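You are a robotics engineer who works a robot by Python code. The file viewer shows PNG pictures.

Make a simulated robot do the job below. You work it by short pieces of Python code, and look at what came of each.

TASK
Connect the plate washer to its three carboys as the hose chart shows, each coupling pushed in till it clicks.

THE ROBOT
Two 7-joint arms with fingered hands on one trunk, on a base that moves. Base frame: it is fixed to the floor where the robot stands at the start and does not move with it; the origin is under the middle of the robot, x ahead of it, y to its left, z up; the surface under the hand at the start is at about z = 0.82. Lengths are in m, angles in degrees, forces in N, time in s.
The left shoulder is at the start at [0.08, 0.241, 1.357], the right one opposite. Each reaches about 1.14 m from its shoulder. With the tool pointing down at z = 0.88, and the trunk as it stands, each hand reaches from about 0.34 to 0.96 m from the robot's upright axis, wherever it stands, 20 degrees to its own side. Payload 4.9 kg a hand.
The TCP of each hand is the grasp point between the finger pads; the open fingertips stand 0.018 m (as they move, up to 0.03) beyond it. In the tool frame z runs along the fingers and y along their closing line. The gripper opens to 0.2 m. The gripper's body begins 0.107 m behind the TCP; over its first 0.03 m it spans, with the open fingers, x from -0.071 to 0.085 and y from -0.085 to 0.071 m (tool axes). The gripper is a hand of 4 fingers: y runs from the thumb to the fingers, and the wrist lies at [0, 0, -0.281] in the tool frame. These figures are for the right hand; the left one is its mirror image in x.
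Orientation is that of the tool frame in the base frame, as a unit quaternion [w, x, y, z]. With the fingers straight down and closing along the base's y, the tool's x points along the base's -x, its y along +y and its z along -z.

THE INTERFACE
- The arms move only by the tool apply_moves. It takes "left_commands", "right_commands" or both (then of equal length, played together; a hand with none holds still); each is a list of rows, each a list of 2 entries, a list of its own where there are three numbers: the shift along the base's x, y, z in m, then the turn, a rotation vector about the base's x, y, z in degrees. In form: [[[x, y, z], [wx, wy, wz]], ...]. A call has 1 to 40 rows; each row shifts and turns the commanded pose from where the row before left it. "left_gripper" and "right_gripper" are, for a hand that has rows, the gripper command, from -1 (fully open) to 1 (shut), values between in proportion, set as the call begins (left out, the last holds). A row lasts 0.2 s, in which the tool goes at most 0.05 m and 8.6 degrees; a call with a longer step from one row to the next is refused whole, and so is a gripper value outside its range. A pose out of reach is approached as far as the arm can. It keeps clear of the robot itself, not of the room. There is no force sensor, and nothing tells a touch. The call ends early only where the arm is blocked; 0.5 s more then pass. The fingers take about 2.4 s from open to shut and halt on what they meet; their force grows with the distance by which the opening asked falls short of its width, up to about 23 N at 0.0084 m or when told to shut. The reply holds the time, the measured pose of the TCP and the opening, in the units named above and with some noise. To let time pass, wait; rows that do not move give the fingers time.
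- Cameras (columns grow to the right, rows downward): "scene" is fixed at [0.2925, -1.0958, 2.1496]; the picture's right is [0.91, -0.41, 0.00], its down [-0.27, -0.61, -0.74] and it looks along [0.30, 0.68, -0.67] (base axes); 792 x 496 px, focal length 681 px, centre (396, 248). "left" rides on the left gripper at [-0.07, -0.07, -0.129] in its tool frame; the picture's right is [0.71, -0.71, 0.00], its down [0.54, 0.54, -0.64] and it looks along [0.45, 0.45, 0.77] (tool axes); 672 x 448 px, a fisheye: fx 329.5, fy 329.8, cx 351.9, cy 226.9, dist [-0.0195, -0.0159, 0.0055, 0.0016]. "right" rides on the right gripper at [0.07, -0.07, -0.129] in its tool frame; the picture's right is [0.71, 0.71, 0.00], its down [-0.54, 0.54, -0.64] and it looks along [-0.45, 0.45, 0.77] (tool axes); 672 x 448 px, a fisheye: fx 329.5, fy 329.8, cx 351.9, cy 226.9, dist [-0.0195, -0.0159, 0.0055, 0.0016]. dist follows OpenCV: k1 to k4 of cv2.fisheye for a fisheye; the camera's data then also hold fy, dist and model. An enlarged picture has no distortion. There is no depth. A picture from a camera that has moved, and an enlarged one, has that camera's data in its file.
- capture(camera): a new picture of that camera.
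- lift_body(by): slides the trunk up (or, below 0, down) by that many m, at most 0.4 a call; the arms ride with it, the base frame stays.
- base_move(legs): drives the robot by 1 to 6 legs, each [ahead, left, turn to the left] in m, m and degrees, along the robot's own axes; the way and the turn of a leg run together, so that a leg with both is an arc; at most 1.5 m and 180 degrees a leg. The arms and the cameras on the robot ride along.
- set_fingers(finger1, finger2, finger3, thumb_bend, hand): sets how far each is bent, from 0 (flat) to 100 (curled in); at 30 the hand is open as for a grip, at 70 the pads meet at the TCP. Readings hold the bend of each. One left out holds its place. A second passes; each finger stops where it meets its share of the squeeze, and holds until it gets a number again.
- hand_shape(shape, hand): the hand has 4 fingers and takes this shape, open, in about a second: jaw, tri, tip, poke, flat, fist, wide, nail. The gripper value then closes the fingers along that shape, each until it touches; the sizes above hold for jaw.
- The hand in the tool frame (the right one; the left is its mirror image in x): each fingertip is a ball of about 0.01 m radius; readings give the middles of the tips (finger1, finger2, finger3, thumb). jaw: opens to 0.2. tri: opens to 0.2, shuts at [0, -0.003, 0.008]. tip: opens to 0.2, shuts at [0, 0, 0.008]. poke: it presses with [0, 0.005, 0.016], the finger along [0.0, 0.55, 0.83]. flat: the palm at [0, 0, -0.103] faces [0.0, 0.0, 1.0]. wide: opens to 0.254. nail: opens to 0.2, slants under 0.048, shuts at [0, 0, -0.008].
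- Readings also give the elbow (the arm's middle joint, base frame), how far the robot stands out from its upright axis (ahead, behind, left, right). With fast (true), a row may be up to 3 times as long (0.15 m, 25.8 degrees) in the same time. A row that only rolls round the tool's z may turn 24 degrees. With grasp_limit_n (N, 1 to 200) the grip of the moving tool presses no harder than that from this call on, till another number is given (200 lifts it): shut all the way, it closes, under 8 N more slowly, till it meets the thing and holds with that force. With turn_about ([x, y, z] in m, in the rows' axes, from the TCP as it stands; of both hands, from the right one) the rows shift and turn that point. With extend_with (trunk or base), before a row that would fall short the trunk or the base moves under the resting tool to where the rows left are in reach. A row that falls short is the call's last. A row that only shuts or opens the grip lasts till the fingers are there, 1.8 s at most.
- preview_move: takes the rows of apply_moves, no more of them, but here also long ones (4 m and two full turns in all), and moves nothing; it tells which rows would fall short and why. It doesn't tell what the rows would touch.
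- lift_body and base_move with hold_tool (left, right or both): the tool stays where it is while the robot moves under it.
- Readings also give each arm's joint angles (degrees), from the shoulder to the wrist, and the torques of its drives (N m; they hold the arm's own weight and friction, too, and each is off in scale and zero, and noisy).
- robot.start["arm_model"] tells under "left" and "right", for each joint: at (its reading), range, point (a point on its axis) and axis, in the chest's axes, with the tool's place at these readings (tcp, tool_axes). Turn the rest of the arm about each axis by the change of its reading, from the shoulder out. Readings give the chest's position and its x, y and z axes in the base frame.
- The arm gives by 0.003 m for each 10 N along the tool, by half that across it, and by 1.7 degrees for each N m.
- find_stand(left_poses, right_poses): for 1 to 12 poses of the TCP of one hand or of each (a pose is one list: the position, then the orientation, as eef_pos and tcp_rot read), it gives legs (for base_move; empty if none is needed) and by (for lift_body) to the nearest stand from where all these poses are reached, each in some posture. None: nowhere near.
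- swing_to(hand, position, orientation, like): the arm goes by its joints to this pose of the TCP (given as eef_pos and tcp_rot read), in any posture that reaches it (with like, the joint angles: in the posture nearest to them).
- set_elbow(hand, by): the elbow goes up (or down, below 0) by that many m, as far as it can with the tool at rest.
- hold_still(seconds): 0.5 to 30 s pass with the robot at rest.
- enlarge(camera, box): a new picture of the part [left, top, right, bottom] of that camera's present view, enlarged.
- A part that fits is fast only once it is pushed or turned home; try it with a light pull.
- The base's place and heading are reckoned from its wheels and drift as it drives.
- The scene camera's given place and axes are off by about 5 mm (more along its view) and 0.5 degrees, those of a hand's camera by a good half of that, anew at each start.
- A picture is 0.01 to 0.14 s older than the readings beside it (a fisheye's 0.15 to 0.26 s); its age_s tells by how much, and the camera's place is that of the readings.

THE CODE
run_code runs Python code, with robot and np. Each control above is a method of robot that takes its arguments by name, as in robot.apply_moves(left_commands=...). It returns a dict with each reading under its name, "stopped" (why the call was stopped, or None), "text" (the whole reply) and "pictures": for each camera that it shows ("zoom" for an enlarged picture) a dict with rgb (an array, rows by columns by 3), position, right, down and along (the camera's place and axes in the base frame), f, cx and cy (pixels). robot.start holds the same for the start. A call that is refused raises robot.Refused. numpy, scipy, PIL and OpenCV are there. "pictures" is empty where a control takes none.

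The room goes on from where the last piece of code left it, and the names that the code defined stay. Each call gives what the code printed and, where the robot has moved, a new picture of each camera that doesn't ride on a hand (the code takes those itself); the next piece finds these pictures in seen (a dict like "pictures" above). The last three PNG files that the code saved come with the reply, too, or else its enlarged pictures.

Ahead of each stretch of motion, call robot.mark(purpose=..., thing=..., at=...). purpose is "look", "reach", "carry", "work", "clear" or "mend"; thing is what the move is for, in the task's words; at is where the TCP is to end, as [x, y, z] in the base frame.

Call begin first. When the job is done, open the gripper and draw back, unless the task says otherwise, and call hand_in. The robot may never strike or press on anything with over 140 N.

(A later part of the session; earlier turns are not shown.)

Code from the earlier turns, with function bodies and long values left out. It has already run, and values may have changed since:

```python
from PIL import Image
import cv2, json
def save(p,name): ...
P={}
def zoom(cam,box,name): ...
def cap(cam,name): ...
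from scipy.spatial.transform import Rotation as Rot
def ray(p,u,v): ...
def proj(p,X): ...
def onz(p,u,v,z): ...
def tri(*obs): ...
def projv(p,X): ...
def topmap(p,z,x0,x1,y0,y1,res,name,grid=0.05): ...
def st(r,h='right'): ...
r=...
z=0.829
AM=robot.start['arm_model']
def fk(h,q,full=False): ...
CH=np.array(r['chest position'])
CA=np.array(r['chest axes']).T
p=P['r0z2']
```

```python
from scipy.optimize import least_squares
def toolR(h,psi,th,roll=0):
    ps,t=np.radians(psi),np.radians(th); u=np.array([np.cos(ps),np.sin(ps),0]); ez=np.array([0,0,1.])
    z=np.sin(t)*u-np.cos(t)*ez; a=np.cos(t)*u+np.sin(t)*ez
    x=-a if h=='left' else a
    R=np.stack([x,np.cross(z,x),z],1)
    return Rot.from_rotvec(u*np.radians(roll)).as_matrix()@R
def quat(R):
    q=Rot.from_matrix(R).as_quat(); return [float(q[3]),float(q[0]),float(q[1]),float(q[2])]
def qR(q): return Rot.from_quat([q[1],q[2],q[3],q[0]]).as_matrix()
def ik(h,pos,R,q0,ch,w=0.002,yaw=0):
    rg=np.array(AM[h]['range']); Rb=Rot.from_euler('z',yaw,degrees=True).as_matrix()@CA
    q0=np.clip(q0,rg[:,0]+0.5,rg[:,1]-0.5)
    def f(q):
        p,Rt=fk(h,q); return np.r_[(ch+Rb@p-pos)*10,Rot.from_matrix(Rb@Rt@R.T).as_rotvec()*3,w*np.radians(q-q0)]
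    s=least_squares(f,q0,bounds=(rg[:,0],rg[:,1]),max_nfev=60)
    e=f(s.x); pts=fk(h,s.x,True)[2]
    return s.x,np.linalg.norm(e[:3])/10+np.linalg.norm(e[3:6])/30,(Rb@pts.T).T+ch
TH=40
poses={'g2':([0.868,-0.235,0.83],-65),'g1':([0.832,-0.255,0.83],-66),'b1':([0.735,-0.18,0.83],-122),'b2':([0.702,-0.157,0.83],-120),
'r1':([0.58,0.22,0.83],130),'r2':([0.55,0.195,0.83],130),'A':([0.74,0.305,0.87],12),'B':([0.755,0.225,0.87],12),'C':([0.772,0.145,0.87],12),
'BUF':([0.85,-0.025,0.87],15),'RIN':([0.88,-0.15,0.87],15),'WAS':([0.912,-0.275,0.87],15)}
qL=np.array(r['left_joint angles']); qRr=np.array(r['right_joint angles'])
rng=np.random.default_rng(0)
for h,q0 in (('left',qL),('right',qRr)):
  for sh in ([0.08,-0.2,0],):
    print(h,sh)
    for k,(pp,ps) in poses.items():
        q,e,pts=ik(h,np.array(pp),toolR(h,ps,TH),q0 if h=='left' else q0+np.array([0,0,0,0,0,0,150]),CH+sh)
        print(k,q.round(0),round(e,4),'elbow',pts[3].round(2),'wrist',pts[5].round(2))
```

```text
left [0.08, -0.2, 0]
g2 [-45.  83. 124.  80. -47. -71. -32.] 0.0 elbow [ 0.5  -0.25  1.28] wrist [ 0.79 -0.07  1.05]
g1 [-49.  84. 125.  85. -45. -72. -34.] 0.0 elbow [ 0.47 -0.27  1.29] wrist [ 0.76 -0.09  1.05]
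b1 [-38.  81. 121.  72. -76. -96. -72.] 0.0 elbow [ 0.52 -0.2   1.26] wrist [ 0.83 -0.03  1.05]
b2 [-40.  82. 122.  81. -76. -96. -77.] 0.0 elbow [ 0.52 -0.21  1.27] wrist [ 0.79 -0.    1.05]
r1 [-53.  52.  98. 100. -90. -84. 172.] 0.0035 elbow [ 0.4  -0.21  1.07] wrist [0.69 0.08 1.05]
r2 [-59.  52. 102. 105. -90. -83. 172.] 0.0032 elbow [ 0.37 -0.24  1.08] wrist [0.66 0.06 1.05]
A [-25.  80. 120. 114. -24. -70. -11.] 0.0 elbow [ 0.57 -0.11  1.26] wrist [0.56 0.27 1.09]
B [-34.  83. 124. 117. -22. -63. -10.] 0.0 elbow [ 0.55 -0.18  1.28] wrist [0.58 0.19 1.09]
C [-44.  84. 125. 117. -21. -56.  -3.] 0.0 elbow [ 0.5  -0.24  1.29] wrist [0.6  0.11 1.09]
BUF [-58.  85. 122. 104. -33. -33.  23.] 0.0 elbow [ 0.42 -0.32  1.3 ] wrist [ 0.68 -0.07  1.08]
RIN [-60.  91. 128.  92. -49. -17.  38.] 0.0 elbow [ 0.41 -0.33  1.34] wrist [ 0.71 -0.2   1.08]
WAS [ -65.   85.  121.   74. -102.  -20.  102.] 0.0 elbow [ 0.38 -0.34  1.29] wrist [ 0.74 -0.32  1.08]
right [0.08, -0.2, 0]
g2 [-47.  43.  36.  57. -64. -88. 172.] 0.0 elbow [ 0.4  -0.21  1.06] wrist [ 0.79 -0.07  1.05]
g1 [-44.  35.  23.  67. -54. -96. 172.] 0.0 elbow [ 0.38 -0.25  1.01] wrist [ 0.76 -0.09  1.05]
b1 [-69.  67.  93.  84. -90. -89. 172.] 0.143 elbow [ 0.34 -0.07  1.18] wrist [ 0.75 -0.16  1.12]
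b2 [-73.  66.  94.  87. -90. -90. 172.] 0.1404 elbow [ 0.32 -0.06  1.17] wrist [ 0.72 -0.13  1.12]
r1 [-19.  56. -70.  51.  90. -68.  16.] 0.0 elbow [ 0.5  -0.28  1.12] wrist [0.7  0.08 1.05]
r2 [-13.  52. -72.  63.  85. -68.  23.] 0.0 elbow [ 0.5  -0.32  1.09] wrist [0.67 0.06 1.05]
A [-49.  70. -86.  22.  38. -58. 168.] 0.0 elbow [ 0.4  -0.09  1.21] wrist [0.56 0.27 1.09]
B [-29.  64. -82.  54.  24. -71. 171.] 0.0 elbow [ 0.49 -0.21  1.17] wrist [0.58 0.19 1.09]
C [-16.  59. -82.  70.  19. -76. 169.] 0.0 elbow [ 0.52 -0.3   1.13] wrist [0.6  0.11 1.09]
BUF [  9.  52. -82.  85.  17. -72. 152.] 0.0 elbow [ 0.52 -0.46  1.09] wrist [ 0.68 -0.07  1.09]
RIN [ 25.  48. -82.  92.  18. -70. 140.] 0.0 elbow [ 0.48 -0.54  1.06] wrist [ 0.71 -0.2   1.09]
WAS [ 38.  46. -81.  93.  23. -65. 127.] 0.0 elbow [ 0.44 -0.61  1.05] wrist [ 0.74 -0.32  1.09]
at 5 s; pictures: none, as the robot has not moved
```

```python
def allik(h,pos,R,ch,n=30,yaw=0):
    rg=np.array(AM[h]['range']); out=[]
    for i in range(n):
        q0=rng.uniform(rg[:,0],rg[:,1])
        q,e,pts=ik(h,np.array(pos),R,q0,ch,w=0.0005,yaw=yaw)
        if e<0.002: out.append((q,pts))
    return out
h='left'
qn=np.array([40,80,-70,85,80,-80,0.])
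for sh in ([0.10,-0.2,0],[0.10,-0.3,0]):
    print(sh)
    for k,(pp,ps) in poses.items():
        q,e,pts=ik(h,np.array(pp),toolR(h,ps,TH),qn,CH+sh)
        print(k,q.round(0),round(e,4),'elbow',pts[3].round(2),'wrist',pts[5].round(2))
for k in ['r1']:
    pp,ps=poses[k]
    for q,pts in sorted(allik('left',pp,toolR('left',ps,TH),CH+[0.1,-0.2,0],40),key=lambda s:s[0][2]): print(k,q.round(0),pts[3].round(2))
```

```text
[0.1, -0.2, 0]
g2 [ 33.  41. -71.  84.  57. -61.  60.] 0.0 elbow [0.45 0.17 1.03] wrist [ 0.79 -0.07  1.04]
g1 [ 35.  38. -75.  89.  54. -62.  64.] 0.0 elbow [0.44 0.17 1.01] wrist [ 0.76 -0.09  1.04]
b1 [ 35.  52. -82.  77.  91. -83.   5.] 0.0 elbow [0.49 0.21 1.09] wrist [ 0.83 -0.03  1.05]
b2 [ 43.  51. -87.  85.  90. -82.   8.] 0.0 elbow [0.46 0.25 1.08] wrist [ 0.79 -0.    1.04]
r1 [  52.   80. -123.  102.   76. -101.  -83.] 0.0 elbow [0.48 0.36 1.26] wrist [0.7  0.08 1.05]
r2 [  52.   80. -124.  107.   77. -101.  -77.] 0.0 elbow [0.48 0.36 1.25] wrist [0.67 0.06 1.05]
A [ 70.   5. -42. 117.  13. -81.  77.] 0.0 elbow [0.23 0.09 0.91] wrist [0.56 0.27 1.08]
B [ 65.   1. -45. 120.   6. -81.  84.] 0.0 elbow [0.22 0.06 0.91] wrist [0.58 0.19 1.08]
C [ 59.   1. -51. 120.  -2. -81.  93.] 0.0 elbow [0.22 0.05 0.91] wrist [0.6  0.11 1.08]
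BUF [ 44.  25. -73. 107.  -4. -86. 137.] 0.0 elbow [0.35 0.15 0.96] wrist [ 0.68 -0.07  1.08]
RIN [ 22.  33. -66.  96.  -4. -89. 150.] 0.0 elbow [0.43 0.1  0.99] wrist [ 0.71 -0.2   1.08]
WAS [  2.  43. -61.  78.  -1. -87. 161.] 0.0 elbow [0.5  0.02 1.04] wrist [ 0.74 -0.32  1.08]
[0.1, -0.3, 0]
g2 [ 44.  42. -76.  86.  64. -63.  53.] 0.0 elbow [0.43 0.13 1.03] wrist [ 0.79 -0.07  1.04]
g1 [ 47.  39. -79.  92.  60. -64.  56.] 0.0 elbow [0.41 0.13 1.02] wrist [ 0.76 -0.09  1.04]
b1 [ 44.  53. -84.  77.  92. -88.  -2.] 0.0 elbow [0.46 0.16 1.09] wrist [ 0.83 -0.03  1.05]
b2 [ 52.  52. -88.  85.  92. -87.   1.] 0.0 elbow [0.43 0.19 1.08] wrist [ 0.79 -0.    1.05]
r1 [  60.   82. -124.   99.   72.  -99.  -93.] 0.0 elbow [0.43 0.3  1.27] wrist [0.7  0.08 1.05]
r2 [  61.   82. -125.  105.   72.  -99.  -88.] 0.0 elbow [0.42 0.31 1.27] wrist [0.67 0.06 1.05]
A [ 76.  13. -41. 108.  22. -80.  73.] 0.0 elbow [0.24 0.06 0.93] wrist [0.56 0.27 1.08]
B [ 70.   8. -42. 113.  15. -80.  78.] 0.0 elbow [0.24 0.02 0.92] wrist [0.58 0.19 1.08]
C [ 65.   5. -46. 116.   8. -80.  85.] 0.0 elbow [ 0.24 -0.01  0.91] wrist [0.6  0.11 1.08]
BUF [ 47.  16. -57. 109.  -5. -82. 117.] 0.0 elbow [0.3  0.02 0.93] wrist [ 0.68 -0.07  1.08]
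RIN [ 36.  29. -67. 102.  -4. -86. 140.] 0.0 elbow [0.39 0.04 0.97] wrist [ 0.71 -0.2   1.08]
WAS [ 15.  36. -60.  88.  -4. -87. 151.] 0.0 elbow [ 0.46 -0.02  1.01] wrist [ 0.74 -0.32  1.08]
r1 [  33.   99. -147.  102.   98.  -72.  -81.] [0.57 0.27 1.39]
r1 [  40.   94. -139.  102.  -89.   81.   99.] [0.54 0.31 1.36]
r1 [  40.   94. -138.  102.  -89.   81.   99.] [0.54 0.31 1.35]
r1 [  49.   84. -127.  102. -100.   96.   98.] [0.49 0.35 1.28]
r1 [-49.  21.  68. 102. 117. 115.  -1.] [ 0.32 -0.07  0.95]
r1 [-56.  46.  96. 102. -86. -89. 172.] [ 0.39 -0.2   1.04]
r1 [-56.  46.  96. 102. -86. -89. 172.] [ 0.39 -0.2   1.04]
r1 [-56.  47.  97. 102. -86. -88. 172.] [ 0.39 -0.2   1.05]
r1 [-55.  52. 100. 102. -90. -83. 172.] [ 0.41 -0.22  1.07]
r1 [-54.  53. 102. 102. -91. -81. 172.] [ 0.42 -0.22  1.08]
r1 [-54.  55. 103. 102. -93. -79. 172.] [ 0.42 -0.23  1.09]
r1 [-54.  55. 103. 102. -93. -79. 172.] [ 0.43 -0.23  1.1 ]
r1 [-54.  56. 104. 102.  86.  78.  -8.] [ 0.43 -0.23  1.1 ]
r1 [-53.  57. 104. 102. -94. -77. 172.] [ 0.43 -0.23  1.11]
r1 [-50.  67. 112. 102.  77.  66.  -6.] [ 0.47 -0.24  1.17]
r1 [-50.  67. 112. 102.  76.  65.  -6.] [ 0.47 -0.24  1.17]
r1 [-47.  72. 116. 102.  71.  60.  -4.] [ 0.49 -0.24  1.2 ]
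r1 [-38.  87. 130. 102.  50.  44.   7.] [ 0.55 -0.21  1.3 ]
r1 [ -37.   87.  130.  102. -131.  -43. -172.] [ 0.55 -0.2   1.31]
r1 [ -37.   87.  130.  102. -131.  -43. -172.] [ 0.55 -0.2   1.31]
r1 [ -27.   97.  143.  102. -158.  -34. -152.] [ 0.59 -0.14  1.38]
at 5 s; pictures: none, as the robot has not moved
```

```python
robot.mark(purpose='reach',thing='hose couplings (stand in front of washer and carboys)',at=[0.545,0.393,1.125])
r=robot.base_move(legs=[[0.10,-0.20,0]])
print(r['text'])
cap('right','R1'); cap('left','L1')
```

```text
clock: 6.8
left_eef_pos: [0.5464, 0.3904, 1.126]
left_tcp_rot: [-0.002, -0.001, 1.0, 0.001]
left_opening: 0.2
left_shape: jaw
left_bend: [30.0, 30.0, 30.0, 30.0]
left_fingertips: [[-0.1103, -0.0002, 0.0078], [-0.0007, 0.1101, 0.0079], [0.1094, 0.0006, 0.0079], [-0.0003, -0.1095, 0.0082]]
left_joint angles: [-12.1, 95.5, 86.7, 119.4, -96.2, -90.2, -17.5]
left_joint torques: [-1.46, 28.03, -13.88, -2.76, 0.13, -0.17, -0.78]
left_elbow: [0.6262, -0.0136, 1.4013]
right_eef_pos: [0.8292, -0.5313, 1.2191]
right_tcp_rot: [-0.002, -0.001, 1.0, 0.001]
right_opening: 0.1399
right_shape: fingers
right_bend: [30.0, 30.0, 100.0, 32.0]
right_fingertips: [[0.1088, 0.0001, 0.0088], [-0.0002, 0.1087, 0.0077], [0.026, -0.0001, -0.0562], [-0.0005, -0.1098, 0.0084]]
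right_joint angles: [46.9, 84.2, -64.3, 90.7, 83.8, -115.5, -49.0]
right_joint torques: [0.16, 33.48, 14.89, 4.36, -0.17, -0.21, 0.09]
right_elbow: [0.5115, -0.7425, 1.3333]
trunk travel left (down, up): [-0.375, 0.465]
robot x, y, heading: [0.1037, -0.2036, 0.2]
stands out: [0.802, 0.3, 0.714, 0.635]
chest position: [0.1076, -0.204, 1.3575]
chest axes: [[1.0, 0.0014, -0.0056], [-0.0014, 1.0, 0.0014], [0.0056, -0.0014, 1.0]]
at 7 s; pictures: scene, R1.png, L1.png
```

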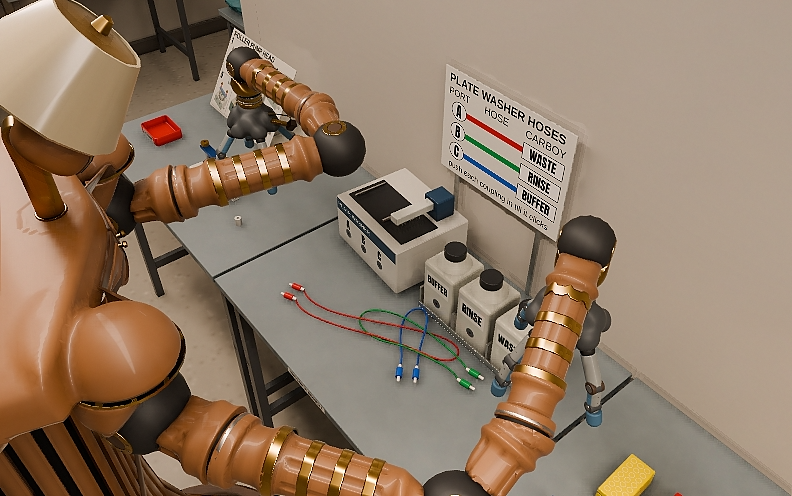

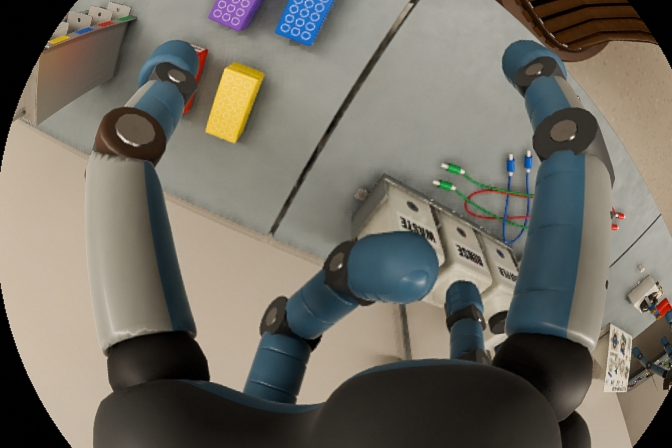

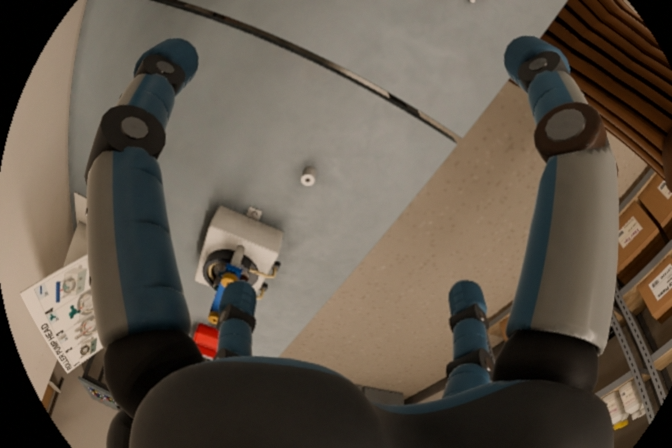

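```python
P['S1']=seen['scene']
zoom('scene',[330,215,462,297],'S1_ports')
zoom('scene',[410,280,542,362],'S1_carb')
zoom('scene',[370,320,502,402],'S1_gb')
zoom('scene',[270,260,402,342],'S1_red')
zoom('right',[370,130,540,280],'R1z')
zoom('right',[200,40,300,150],'R1y')
zoom('scene',[560,430,692,496],'S1_y')
print([ (n,P[n]['rgb'].shape) for n in P])
Image.fromarray(np.vstack([P['S1_ports']['rgb'],P['S1_carb']['rgb']])).save('u1.png')
Image.fromarray(np.vstack([P['S1_gb']['rgb'],P['S1_red']['rgb']])).save('u2.png')
save(P['R1z'],'u3.png')
```

```text
[('R0', (448, 672, 3)), ('r0z', (672, 672, 3)), ('s_red', (496, 792, 3)), ('L0', (448, 672, 3)), ('s_ports', (496, 792, 3)), ('s_green', (496, 792, 3)), ('r0z2', (672, 672, 3)), ('r0x1', (672, 672, 3)), ('r0x2', (672, 672, 3)), ('r0x3', (672, 672, 3)), ('s_all', (496, 792, 3)), ('r0x4', (672, 672, 3)), ('t1', (448, 672, 3)), ('t2', (496, 792, 3)), ('s_edge', (496, 792, 3)), ('R1', (448, 672, 3)), ('L1', (448, 672, 3)), ('S1', (496, 792, 3)), ('S1_ports', (496, 792, 3)), ('S1_carb', (496, 792, 3)), ('S1_gb', (496, 792, 3)), ('S1_red', (496, 792, 3)), ('R1z', (672, 672, 3)), ('R1y', (672, 672, 3)), ('S1_y', (496, 792, 3))]
at 7 s; pictures: u1.png, u2.png, u3.png
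```

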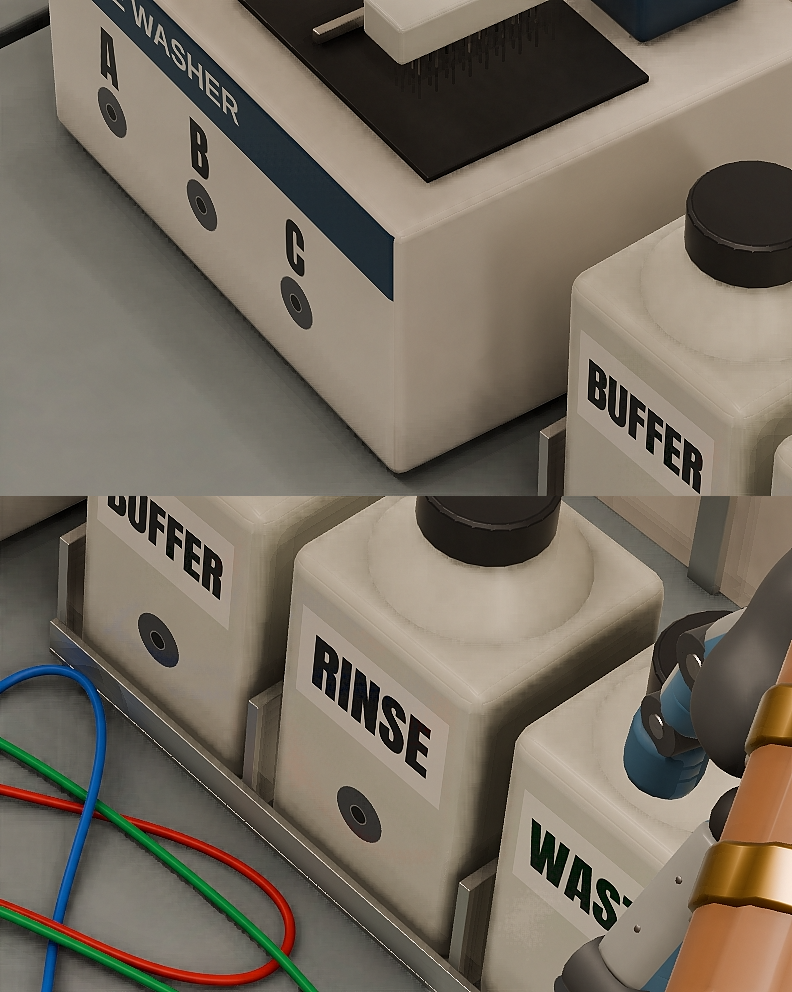

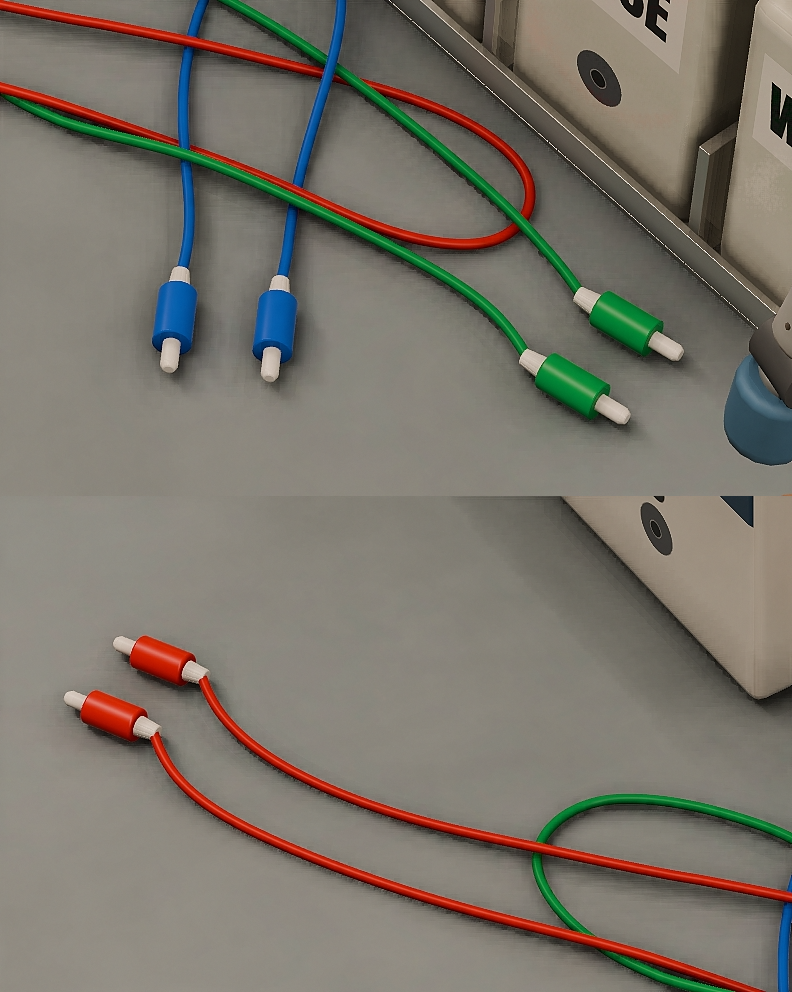

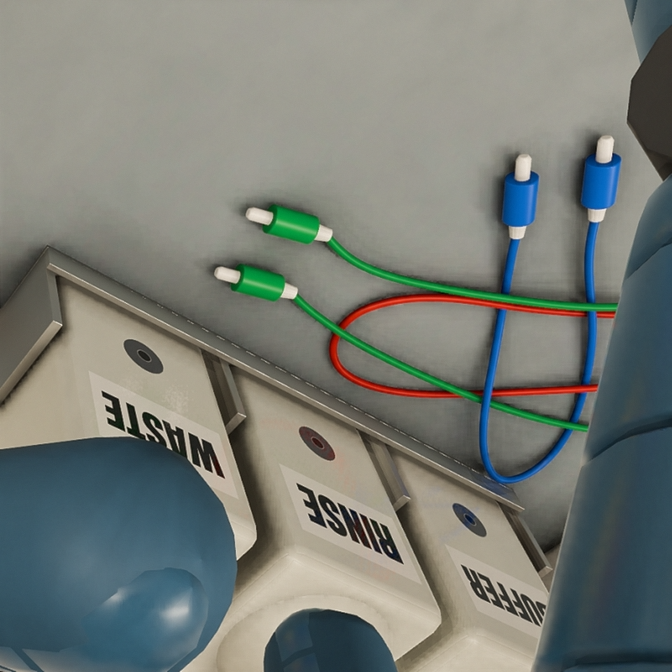

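```python
from scipy.spatial.transform import Slerp
from scipy.interpolate import CubicSpline, PchipInterpolator
for nm,(u,v) in {'yellow':(236,100),'red':(195,80),'blue':(305,20),'purple':(235,10),'bin':(90,60)}.items(): print(nm,onz(P['R1'],u,v,0.85))
S={'r':r}
def cur(h):
    r=S['r']; return np.array(r[h+'_eef_pos']),qR(r[h+'_tcp_rot'])
def path_rows(p0,R0,wps,v=0.04,w=7.0,ease=True,nmin=2):
    # wps: list of (pos,R); smooth path through all of them
    ps=[np.array(p0)]+[np.array(p) for p,_ in wps]; Rs=[R0]+[R for _,R in wps]
    seg=[max(np.linalg.norm(ps[i+1]-ps[i])/v,np.degrees(Rot.from_matrix(Rs[i+1]@Rs[i].T).magnitude())/w,1e-3) for i in range(len(wps))]
    T=np.r_[0,np.cumsum(seg)]
    fp=PchipInterpolator(T,np.array(ps)); fr=Slerp(T,Rot.from_matrix(np.array(Rs)))
    n=max(nmin,int(np.ceil(T[-1]))+(2 if ease else 0))
    while True:
        sp=np.ones(n)
        if ease and n>=4: sp[0]=sp[-1]=0.35; sp[1]=sp[-2]=0.75
        ts=np.clip(np.r_[0,np.cumsum(sp)]/sp.sum()*T[-1],0,T[-1])
        X=fp(ts); RR=fr(ts)
        dp=np.diff(X,axis=0); dr=np.degrees((RR[1:]*RR[:-1].inv()).as_rotvec())
        if np.linalg.norm(dp,axis=1).max()<min(0.049,v*1.25) and np.linalg.norm(dr,axis=1).max()<8.4: break
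        n+=1
    return [[a.tolist(),b.tolist()] for a,b in zip(dp,dr)]
def go(h,wps,v=0.04,w=7.0,preview=False,start=None,ease=True,**kw):
    p0,R0=start if start is not None else cur(h)
    rows=path_rows(p0,R0,wps,v,w,ease)
    if preview:
        rr=robot.preview_move(**{h+'_commands':rows[:40]}); print(len(rows),rr['text']); return rows
    for i in range(0,len(rows),40):
        rr=robot.apply_moves(**{h+'_commands':rows[i:i+40]},**kw); S['r']=rr
        if rr['stopped']: print('STOPPED',rr['stopped']); break
    return rr
Rdown=np.diag([-1.,1,-1])
Robs=Rot.from_euler('z',-4,degrees=True).as_matrix()@Rot.from_euler('x',53,degrees=True).as_matrix()@Rot.from_euler('z',45,degrees=True).as_matrix()@Rdown
pobs=np.array([0.81,-0.53,0.985])
print('cam',pobs+Robs@[0.07,-0.07,-0.129],'along',Robs@[-0.4539,0.4553,0.766],'wrist',pobs+Robs@[0,0,-0.281])
CH=np.array(r['chest position']); CA=np.array(r['chest axes']).T
q,e,pts=ik('right',pobs,Robs,np.array(r['right_joint angles']),CH); print(q,e,pts[3])
go('right',[(pobs,Robs)],preview=True);
```

```text
yellow [ 0.996  -0.6247  0.85  ]
red [ 1.0127 -0.7037  0.85  ]
blue [ 0.8264 -0.6261  0.85  ]
purple [ 0.8802 -0.7201  0.85  ]
bin [ 1.1098 -0.9259  0.85  ]
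cam [ 0.7987 -0.6922  0.9836] along [0.0687 0.9963 0.0525] wrist [ 0.7943 -0.7539  1.1541]
[  62.9089   53.172   -67.116    79.0521  100.858   -90.0946 -121.2114] 1.7850644474987226e-06 [ 0.3827 -0.7536  1.1018]
12 every row is in reach
right fingertips at the last pose, as now bent (base frame): [[0.73, -0.562, 0.919], [0.736, -0.47, 1.042], [0.787, -0.583, 1.005], [0.884, -0.574, 0.919]]
at 7 s; pictures: scene
```

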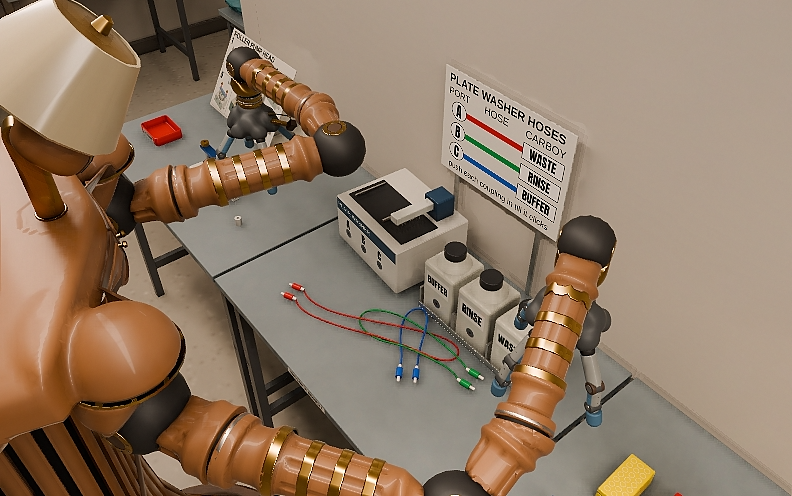

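```python
robot.mark(purpose='look',thing='sockets of washer and carboys, from the side',at=pobs.tolist())
r=go('right',[(pobs,Robs)]); st(r); print(r['chest position'], r['right_elbow'])
cap('right','R2')
zoom('right',[250,100,470,260],'R2z')
```

```text
t 9.8 stop None pos [0.8084, -0.528, 0.9861] q [0.186, -0.313, 0.838, 0.406] open 0.1399 bend [30.0, 30.0, 100.0, 32.0]
 tips [[0.1088, 0.0001, 0.0088], [-0.0002, 0.1087, 0.0077], [0.026, -0.0001, -0.0562], [-0.0005, -0.1098, 0.0084]] J [63.8, 52.6, -67.3, 80.7, 100.6, -89.9, -120.6]
[0.1076, -0.2026, 1.3584] [0.379, -0.7533, 1.0984]
at 10 s; pictures: scene, R2.png, R2z.png
```

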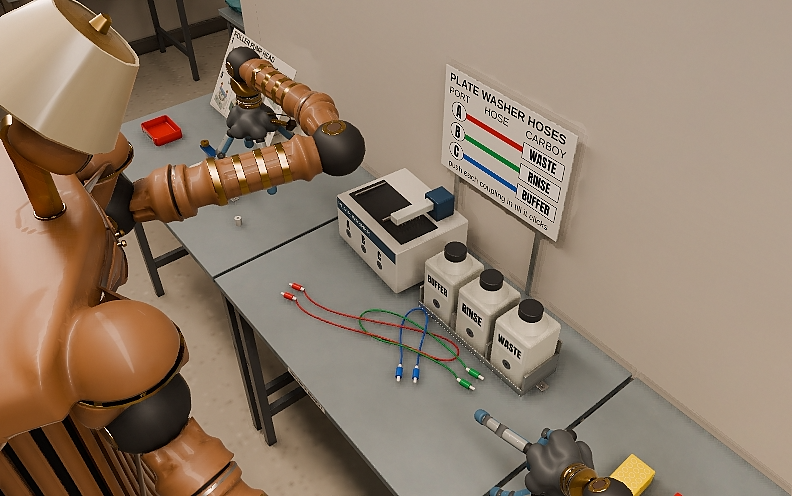

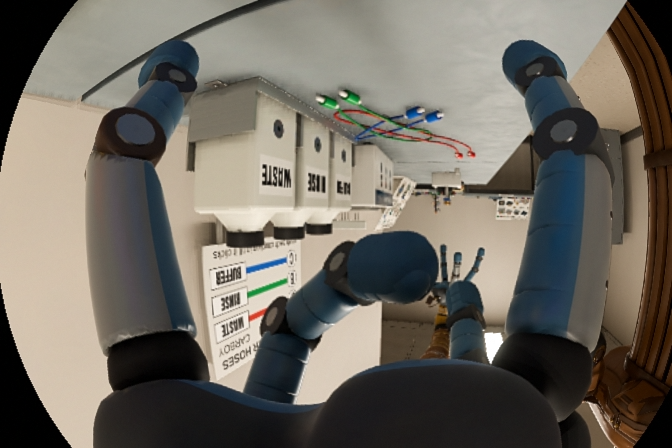

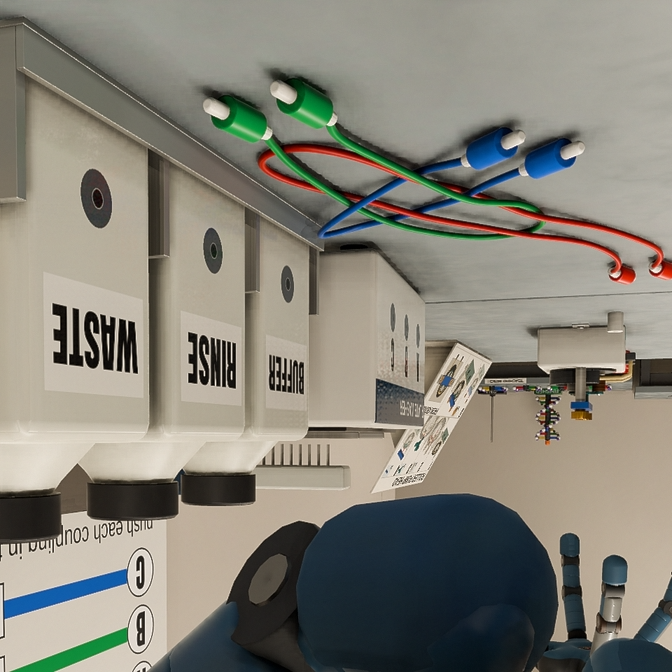

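```python
from scipy import ndimage as ndi
zoom('right',[262,105,352,175],'R2a')
zoom('right',[355,145,405,195],'R2b')
zoom('right',[310,75,390,135],'R2c')
zoom('right',[395,95,485,170],'R2d')
zoom('scene',[420,290,552,372],'S2_carb')
def ringc(n,u,v,rad=40,show=None):
    im=P[n]['rgb'].astype(float); g=im.mean(2)
    u,v=int(u),int(v); y0,x0=max(0,v-rad),max(0,u-rad); sub=g[y0:v+rad,x0:u+rad]
    bg=np.percentile(sub,75); 
    m=ndi.binary_fill_holes(sub<bg*0.72); m=ndi.binary_opening(m,iterations=2); lab,_=ndi.label(m); l=lab[v-y0,u-x0]
    if l==0: return None
    yy,xx=np.nonzero(lab==l); return (xx.mean()+x0,yy.mean()+y0,len(xx))
def colmask(im,c):
    im=im.astype(float); R,G,B=im[...,0],im[...,1],im[...,2]
    if c=='g': return (G>R*1.35+5)&(G>B*1.15)
    if c=='b': return (B>R*1.9+15)&(B>G*1.25)
    if c=='r': return (R>G*2.0+15)&(R>B*2.0)
def bodyc(n,u,v,c,op=6):
    m=ndi.binary_fill_holes(ndi.binary_closing(colmask(P[n]['rgb'],c),iterations=2))
    lab,_=ndi.label(m); l=lab[int(v),int(u)]
    if l==0: return None
    mm=(lab==l).astype(np.uint8)
    k=cv2.getStructuringElement(cv2.MORPH_ELLIPSE,(2*op+1,2*op+1)); core=cv2.morphologyEx(mm,cv2.MORPH_OPEN,k)
    lab2,_=ndi.label(core); l2=lab2[int(v),int(u)]
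    mm=mm&cv2.dilate((lab2==l2).astype(np.uint8),k)
    pts=cv2.convexHull(np.argwhere(mm)[:,::-1].astype(np.int32)); M=cv2.moments(pts)
    return (M['m10']/M['m00'],M['m01']/M['m00'],M['m00'])
Image.fromarray(np.hstack([P['R2a']['rgb'],P['R2b']['rgb']])).save('u1.png')
Image.fromarray(np.hstack([P['R2c']['rgb'],P['R2d']['rgb']])).save('u2.png')
save(P['S2_carb'],'u3.png')
```

```text
at 10 s; pictures: u1.png, u2.png, u3.png
```

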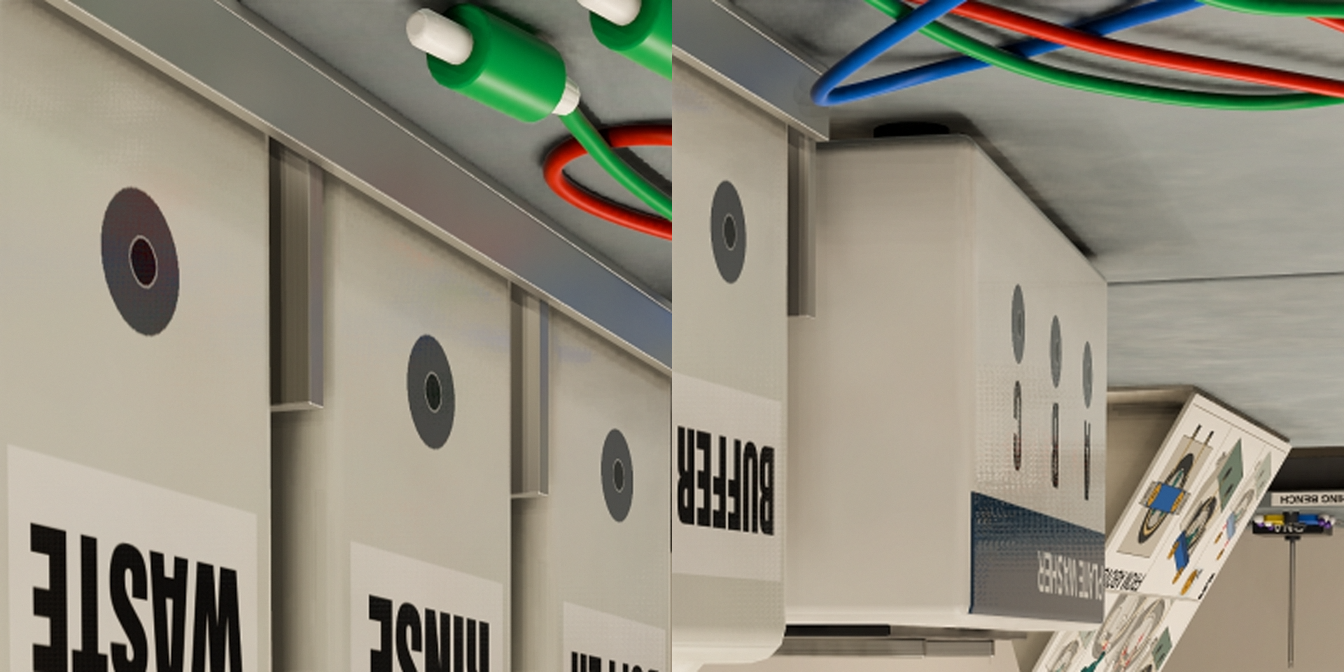

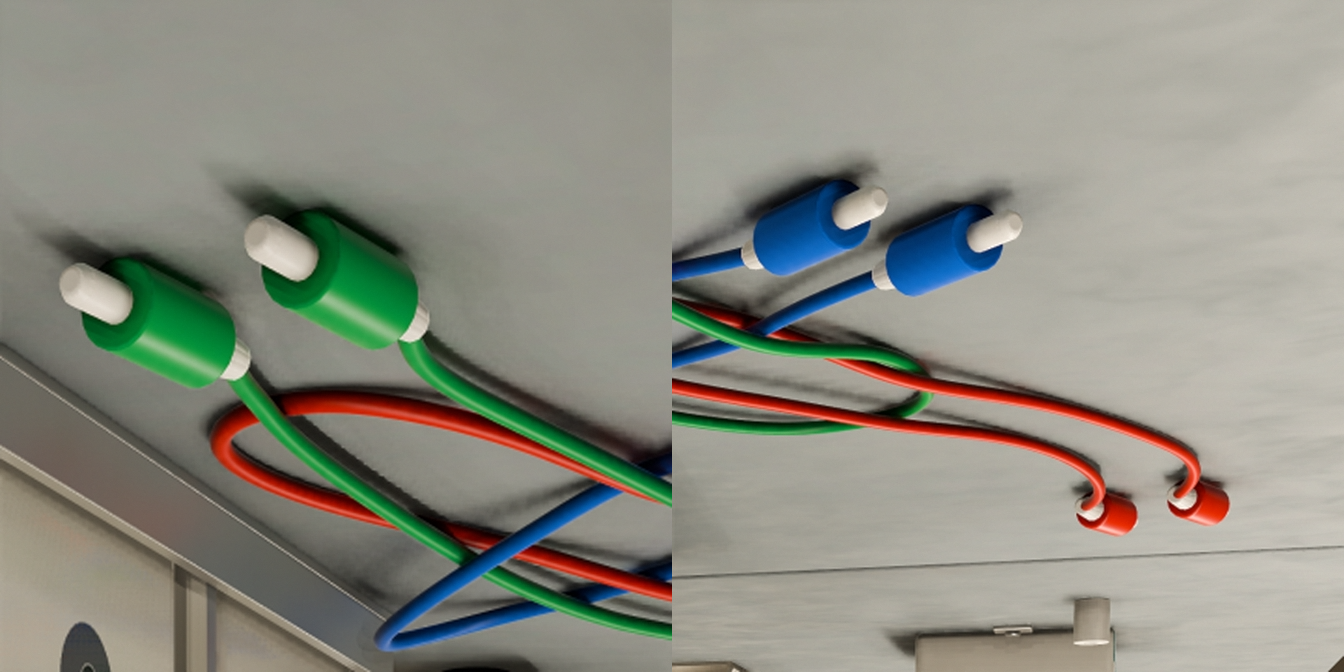

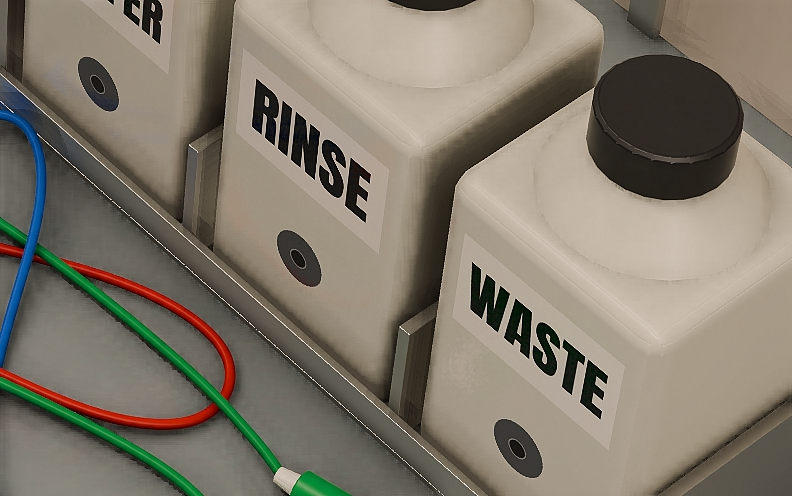

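```python
for n in ['R2','R2z','R2a','R2b','R2c','R2d']: print(n,P[n]['position'],P[n]['along'],P[n]['f'])
OBS=[]; STA={}
def sta(names,cam,s):
    for n in names: STA[n]=(cam,s)
sta(['s_red','s_ports','s_green','S1_ports','S1_carb','S1_gb','S1_red','S2_carb'],'scene','S')
sta(['r0z','r0z2','r0x3'],'right','R0'); sta(['R1z'],'right','R1'); sta(['R2z','R2a','R2b','R2c','R2d'],'right','R2')
def ring(n,pt,u,v,rad=45):
    c=ringc(n,u,v,rad); 
    if c is None or np.hypot(c[0]-u,c[1]-v)>4: print('ring manual',n,pt,c); c=(u,v)
    OBS.append((n,pt,c[0],c[1]))
def body(n,pt,u,v,op=6):
    c=bodyc(n,u,v,pt[0],op); print(n,pt,np.round(c,1)); OBS.append((n,pt,c[0],c[1]))
ring('S1_ports','A',112,113);ring('S1_ports','B',202,205);ring('S1_ports','C',296,303)
ring('S2_carb','BUF',98,84);ring('S2_carb','RIN',299,258);ring('S2_carb','WAS',518,448)
ring('r0z2','WAS',204,216);ring('r0z2','RIN',390,305);ring('r0z2','BUF',552,381,28);ring('r0z','C',423,578,18);ring('r0z','B',477,612,16)
ring('R1z','WAS',143,357,30);ring('R1z','RIN',317,443,30);ring('R1z','BUF',469,520,30)
ring('R2a','WAS',140,261,100);ring('R2a','RIN',431,392,80);ring('R2a','BUF',617,475,60)
OBS+=[('R2b','C',346,324),('R2b','B',383.5,351),('R2b','A',415.5,375)]
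body('S1_gb','g1',573,385);body('S1_gb','g2',626,324);body('S1_gb','b1',275,326);body('S1_gb','b2',174,316)
body('S1_red','r1',163,164);body('S1_red','r2',113,219)
body('r0z2','g1',344,92,5);body('r0z2','g2',327,152,5);body('r0x3','b1',203,360,14);body('r0x3','b2',395,310,14)
body('R1z','g1',292,224,5);body('R1z','g2',259,283,5);body('R1z','b1',520,200,5);body('R1z','b2',601,183,5)
body('R2c','g1',350,285,16);body('R2c','g2',170,325,16);body('R2d','b1',130,230,12);body('R2d','b2',265,252,12)
OBS+=[('R2d','r1',437,514),('R2d','r2',529,501)]
def corr(p,cam,s,par):
    # returns corrected picture dict
    R=np.stack([p['right'],p['down'],p['along']],1); t=np.array(p['position'])
    e=par['cam'][cam]; t=t+R@e[:3]; R=R@Rot.from_rotvec(e[3:]).as_matrix()
    if s in par['sta']:
        e=par['sta'][s]; t=t+e[:3]; R=Rot.from_rotvec(e[3:]).as_matrix()@R
    q=dict(p); q.update(position=t,right=R[:,0],down=R[:,1],along=R[:,2]); return q
SIG={'R0':(0.005,0.3)}
def BA(extra=None,verbose=True):
    pts=sorted({o[1] for o in OBS}); ss=sorted({STA[o[0]][1] for o in OBS}-{'S'}); cams=['scene','right','left']
    X0=np.array([PT[k] if k in PT else tri(*[(o[0],o[2],o[3]) for o in OBS if o[1]==k])[0] for k in pts])
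    def unpack(x):
        par={'cam':{c:x[6*i:6*i+6] for i,c in enumerate(cams)},'sta':{s:x[18+6*i:24+6*i] for i,s in enumerate(ss)}}
        return par,dict(zip(pts,x[18+6*len(ss):].reshape(-1,3)))
    def f(x):
        par,X=unpack(x); res=[]; cc={}
        for n,k,u,v in OBS:
            if n not in cc: cc[n]=corr(P[n],*STA[n],par)
            p=cc[n]; d=np.linalg.norm(X[k]-p['position'])
            res+=list((proj(p,X[k])-[u,v])/p['f']*d/0.0004)
        for c in cams:
            k=1 if c=='scene' else 0.6
            res+=list(par['cam'][c][:3]/np.array([0.004,0.004,0.008 if c=='scene' else 0.004])/k)+list(par['cam'][c][3:]/np.radians(0.4*k))
        for s in ss:
            a,b=SIG.get(s,(0.0006,0.1)); res+=list(par['sta'][s][:3]/[a,a,min(a,0.001)])+list(par['sta'][s][3:]/np.radians([min(b,0.12),min(b,0.12),b]))
        zs=[X[k][2] for k in ['g1','g2','b1','b2','r1','r2']]; res+=list((np.array(zs)-np.mean(zs))/0.0004)
        if extra: res+=list(extra(par,X))
        return np.array(res)
    x0=np.r_[np.zeros(18+6*len(ss)),X0.ravel()]
    s=least_squares(f,x0,x_scale=0.001,loss='soft_l1',f_scale=2)
    par,X=unpack(s.x); PT.update(X); rr=f(s.x)[:2*len(OBS)].reshape(-1,2)*0.4
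    if verbose:
        for c in cams: print(c,par['cam'][c][:3]*1000,np.degrees(par['cam'][c][3:]))
        for c in ss: print(c,par['sta'][c][:3]*1000,np.degrees(par['sta'][c][3:]))
        for k in pts: print(k,X[k],[(o[0],round(float(np.linalg.norm(e)),1)) for o,e in zip(OBS,rr) if o[1]==k])
    return par
PT={}
PAR=BA()
for a,b in [('C','A'),('WAS','BUF')]:
    d=PT[b]-PT[a]; print(np.degrees(np.arctan2(-d[0],d[1])),np.linalg.norm(d))
```

```text
R2 [ 0.7969 -0.69    0.9834] [0.0724 0.9959 0.0553] 329.5
R2z [ 0.7969 -0.69    0.9834] [0.0724 0.9959 0.0553] 910.5
R2a [ 0.7969 -0.69    0.9834] [0.0724 0.9959 0.0553] 2272.1
R2b [ 0.7969 -0.69    0.9834] [0.0724 0.9959 0.0553] 2506.8
R2c [ 0.7969 -0.69    0.9834] [0.0724 0.9959 0.0553] 2506.8
R2d [ 0.7969 -0.69    0.9834] [0.0724 0.9959 0.0553] 2066.1
S1_gb g1 [ 572.   385.6 2901. ]
S1_gb g2 [ 625.8  323.  2829. ]
S1_gb b1 [ 274.6  324.9 2513. ]
S1_gb b2 [ 174.6  316.2 2531.5]
S1_red r1 [ 161.6  164.1 2079.5]
S1_red r2 [ 113.   219.3 2125.5]
r0z2 g1 [ 343.    92.7 1343. ]
r0z2 g2 [ 325.9  151.7 1215. ]
r0x3 b1 [  203.2   354.9 10217.5]
r0x3 b2 [  394.7   306.3 10776.5]
R1z g1 [ 290.4  224.1 1603. ]
R1z g2 [ 257.5  282.4 1457. ]
R1z b1 [ 519.6  198.5 1658.5]
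R1z b2 [ 600.   180.4 1792.5]
R2c g1 [  346.1   281.  15242.5]
R2c g2 [  163.    322.1 13215.5]
R2d b1 [ 134.1  230.3 6467.5]
R2d b2 [ 266.7  252.3 6292.5]
scene [-3.5164 -0.8466  2.939 ] [-0.1666 -0.4945 -0.4384]
right [ 0.2803  1.5595 -1.0778] [ 0.1026  0.1449 -0.0891]
left [-0.  0. -0.] [ 0. -0. -0.]
R0 [ 0.3543 -4.8741 -0.4218] [0.0318 0.0445 0.0631]
R1 [0.0272 0.1716 0.1152] [ 0.0694 -0.0275  0.0364]
R2 [ 0.0238 -0.1603  0.0307] [-0.085  -0.0149 -0.0559]
A [0.7496 0.3132 0.8766] [('S1_ports', 0.1), ('R2b', 0.1)]
B [0.765  0.2351 0.8762] [('S1_ports', 0.2), ('r0z', 0.2), ('R2b', 0.1)]
BUF [ 0.8596 -0.0333  0.8765] [('S2_carb', 0.2), ('r0z2', 0.1), ('R1z', 0.2), ('R2a', 0.1)]
C [0.7803 0.1568 0.8764] [('S1_ports', 0.2), ('r0z', 0.1), ('R2b', 0.1)]
RIN [ 0.8923 -0.1535  0.8764] [('S2_carb', 0.1), ('r0z2', 0.1), ('R1z', 0.1), ('R2a', 0.0)]
WAS [ 0.925  -0.2736  0.8763] [('S2_carb', 0.0), ('r0z2', 0.1), ('R1z', 0.2), ('R2a', 0.1)]
b1 [ 0.7347 -0.1823  0.8295] [('S1_gb', 0.1), ('r0x3', 0.3), ('R1z', 0.1), ('R2d', 0.7)]
b2 [ 0.6997 -0.1624  0.8294] [('S1_gb', 0.1), ('r0x3', 0.3), ('R1z', 0.1), ('R2d', 0.7)]
g1 [ 0.8297 -0.2555  0.8294] [('S1_gb', 0.3), ('r0z2', 0.2), ('R1z', 0.2), ('R2c', 0.6)]
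g2 [ 0.8638 -0.2369  0.8293] [('S1_gb', 0.3), ('r0z2', 0.1), ('R1z', 0.1), ('R2c', 0.4)]
r1 [0.5596 0.2112 0.8297] [('S1_red', 0.2), ('R2d', 0.2)]
r2 [0.5293 0.1867 0.8293] [('S1_red', 0.4), ('R2d', 0.4)]
11.07902992555511 0.15935145837108897
15.223559342939778 0.24908577202729215
at 10 s; pictures: none, as the robot has not moved
```

```python
def C(n): return corr(P[n],*STA[n],PAR)
zc=0.8294
ends={'g1':('S1_gb',(628,417),(524,357)),'g2':('S1_gb',(681,354),(578,295)),'b1':('S1_gb',(270,376),(282,280)),'b2':('S1_gb',(168,367),(181,271)),
'r1':('S1_red',(115,146),(206,179)),'r2':('S1_red',(66,201),(157,236))}
PSI={}
for k,(n,a,b) in ends.items():
    A_=onz(C(n),*a,zc);B_=onz(C(n),*b,zc); d=A_-B_; PSI[k]=np.degrees(np.arctan2(d[1],d[0])); print(k,PSI[k].round(1),np.linalg.norm(A_-PT[k]).round(4),np.linalg.norm(B_-PT[k]).round(4))
r=S['r']; CH=np.array(r['chest position']); CA=np.array(r['chest axes']).T
qn=np.array([30,85,-125,85,60,-70,20.])
for k,ps in list(PSI.items())+[(k,11.1) for k in 'ABC']+[(k,15.2) for k in ['BUF','RIN','WAS']]:
    q,e,pts=ik('left',PT[k],toolR('left',ps,TH),qn,CH); print(k,q.round(0),round(e,4),'elbow',pts[3].round(2),'wrist',pts[5].round(2))
qL=np.array(r['left_joint angles'])
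for tgt,ps in (([0.70,-0.05,1.13],-30),([0.62,0.0,1.15],-10)):
  q1,e,pts=ik('left',np.array(tgt),toolR('left',ps,TH),qn,CH); print(q1.round(0),e)
  for s in np.linspace(0,1,11):
    pos,Rt,pts,_=fk('left',qL+(q1-qL)*s,True); print(round(s,1),(CH+CA@pos).round(2),'z',(CA@Rt[:,2]).round(2),'elbow',(CH+CA@pts[3]).round(2),'wrist',(CH+CA@pts[5]).round(2))
```

```text
g1 -60.0 0.0261 0.0223
g2 -60.4 0.0261 0.0224
b1 -120.3 0.0253 0.0226
b2 -119.8 0.0253 0.0226
r1 130.9 0.0252 0.0231
r2 130.0 0.025 0.0233
g1 [ 38.  51. -93.  92.  55. -50.  84.] 0.0 elbow [0.48 0.22 1.08] wrist [ 0.74 -0.1   1.04]
g2 [ 37.  55. -93.  87.  62. -46.  79.] 0.0 elbow [0.5  0.22 1.1 ] wrist [ 0.77 -0.08  1.04]
b1 [ 36.  61. -96.  78. 104. -72.   5.] 0.0 elbow [0.52 0.24 1.14] wrist [ 0.83 -0.03  1.04]
b2 [  42.   61. -100.   86.  102.  -70.    8.] 0.0 elbow [0.5  0.27 1.14] wrist [ 0.79 -0.01  1.04]
r1 [  44.   90. -135.  105.   87.  -86.  -77.] 0.0 elbow [0.52 0.33 1.33] wrist [0.68 0.07 1.04]
r2 [  43.   91. -136.  110.   87.  -85.  -72.] 0.0 elbow [0.53 0.32 1.33] wrist [0.65 0.05 1.04]
A [  95.   59. -107.  115.   29.  -58.  133.] 0.0 elbow [0.18 0.42 1.12] wrist [0.57 0.28 1.09]
B [  93.   45. -102.  118.   21.  -69.  129.] 0.0 elbow [0.21 0.35 1.04] wrist [0.59 0.2  1.09]
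C [  85.   39. -101.  119.   14.  -76.  132.] 0.0 elbow [0.24 0.31 1.01] wrist [0.6  0.12 1.09]
BUF [ 47.  42. -88. 106.   7. -87. 155.] 0.0 elbow [0.42 0.23 1.03] wrist [ 0.69 -0.08  1.09]
RIN [ 26.  49. -85.  94.  10. -88. 167.] 0.0 elbow [0.5  0.15 1.07] wrist [ 0.72 -0.2   1.09]
WAS [  7.  54. -78.  77.  13. -85. 172.] 0.0 elbow [0.55 0.04 1.1 ] wrist [ 0.75 -0.32  1.09]
[ 64.  67. -82. 141.  55. -82. 130.] 1.7845561468102656e-06
0.0 [0.54 0.39 1.13] z [ 0.  0. -1.] elbow [ 0.62 -0.01  1.4 ] wrist [0.54 0.39 1.41]
0.1 [0.53 0.52 1.26] z [ 0.2   0.41 -0.89] elbow [0.63 0.04 1.39] wrist [0.47 0.41 1.51]
0.2 [0.49 0.59 1.44] z [ 0.28  0.76 -0.58] elbow [0.62 0.1  1.38] wrist [0.41 0.38 1.6 ]
0.3 [0.47 0.58 1.62] z [ 0.31  0.94 -0.16] elbow [0.62 0.15 1.37] wrist [0.39 0.32 1.67]
0.4 [0.49 0.5  1.77] z [0.37 0.89 0.25] elbow [0.6  0.2  1.35] wrist [0.39 0.25 1.7 ]
0.5 [0.55 0.36 1.85] z [0.51 0.68 0.53] elbow [0.58 0.24 1.33] wrist [0.41 0.17 1.7 ]
0.6 [0.65 0.22 1.84] z [0.72 0.38 0.58] elbow [0.56 0.28 1.31] wrist [0.45 0.11 1.67]
0.7 [0.75 0.1  1.72] z [0.92 0.1  0.39] elbow [0.53 0.32 1.28] wrist [0.5  0.07 1.61]
0.8 [0.81 0.02 1.54] z [ 0.99 -0.11  0.02] elbow [0.49 0.35 1.25] wrist [0.53 0.05 1.53]
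0.9 [ 0.8  -0.03  1.32] z [ 0.88 -0.24 -0.42] elbow [0.44 0.38 1.22] wrist [0.55 0.04 1.44]
1.0 [ 0.7  -0.05  1.13] z [ 0.56 -0.32 -0.77] elbow [0.4  0.4  1.19] wrist [0.54 0.04 1.34]
[ 67. 109. -93. 147.  63. -63. 172.] 0.04917667127290869
0.0 [0.54 0.39 1.13] z [ 0.  0. -1.] elbow [ 0.62 -0.01  1.4 ] wrist [0.54 0.39 1.41]
0.1 [0.52 0.53 1.3 ] z [ 0.26  0.46 -0.85] elbow [0.62 0.05 1.43] wrist [0.45 0.41 1.54]
0.2 [0.45 0.6  1.52] z [ 0.31  0.84 -0.44] elbow [0.62 0.1  1.45] wrist [0.37 0.37 1.65]
0.3 [0.37 0.55 1.75] z [0.23 0.97 0.1 ] elbow [0.6  0.15 1.47] wrist [0.3  0.28 1.72]
0.4 [0.32 0.4  1.93] z [0.15 0.78 0.61] elbow [0.58 0.19 1.48] wrist [0.28 0.18 1.76]
0.5 [0.34 0.18 2.02] z [0.19 0.36 0.91] elbow [0.56 0.23 1.49] wrist [0.29 0.07 1.76]
0.6 [ 0.44 -0.04  1.98] z [ 0.39 -0.1   0.92] elbow [0.54 0.27 1.5 ] wrist [ 0.33 -0.01  1.73]
0.7 [ 0.58 -0.17  1.83] z [ 0.67 -0.42  0.62] elbow [0.51 0.31 1.51] wrist [ 0.39 -0.06  1.66]
0.8 [ 0.7  -0.2   1.61] z [ 0.87 -0.48  0.12] elbow [0.47 0.35 1.51] wrist [ 0.45 -0.06  1.57]
0.9 [ 0.73 -0.12  1.36] z [ 0.85 -0.33 -0.42] elbow [0.43 0.38 1.51] wrist [ 0.5  -0.03  1.48]
1.0 [ 0.66 -0.    1.15] z [ 0.55 -0.12 -0.83] elbow [0.39 0.41 1.5 ] wrist [0.5  0.03 1.39]
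at 10 s; pictures: none, as the robot has not moved
```

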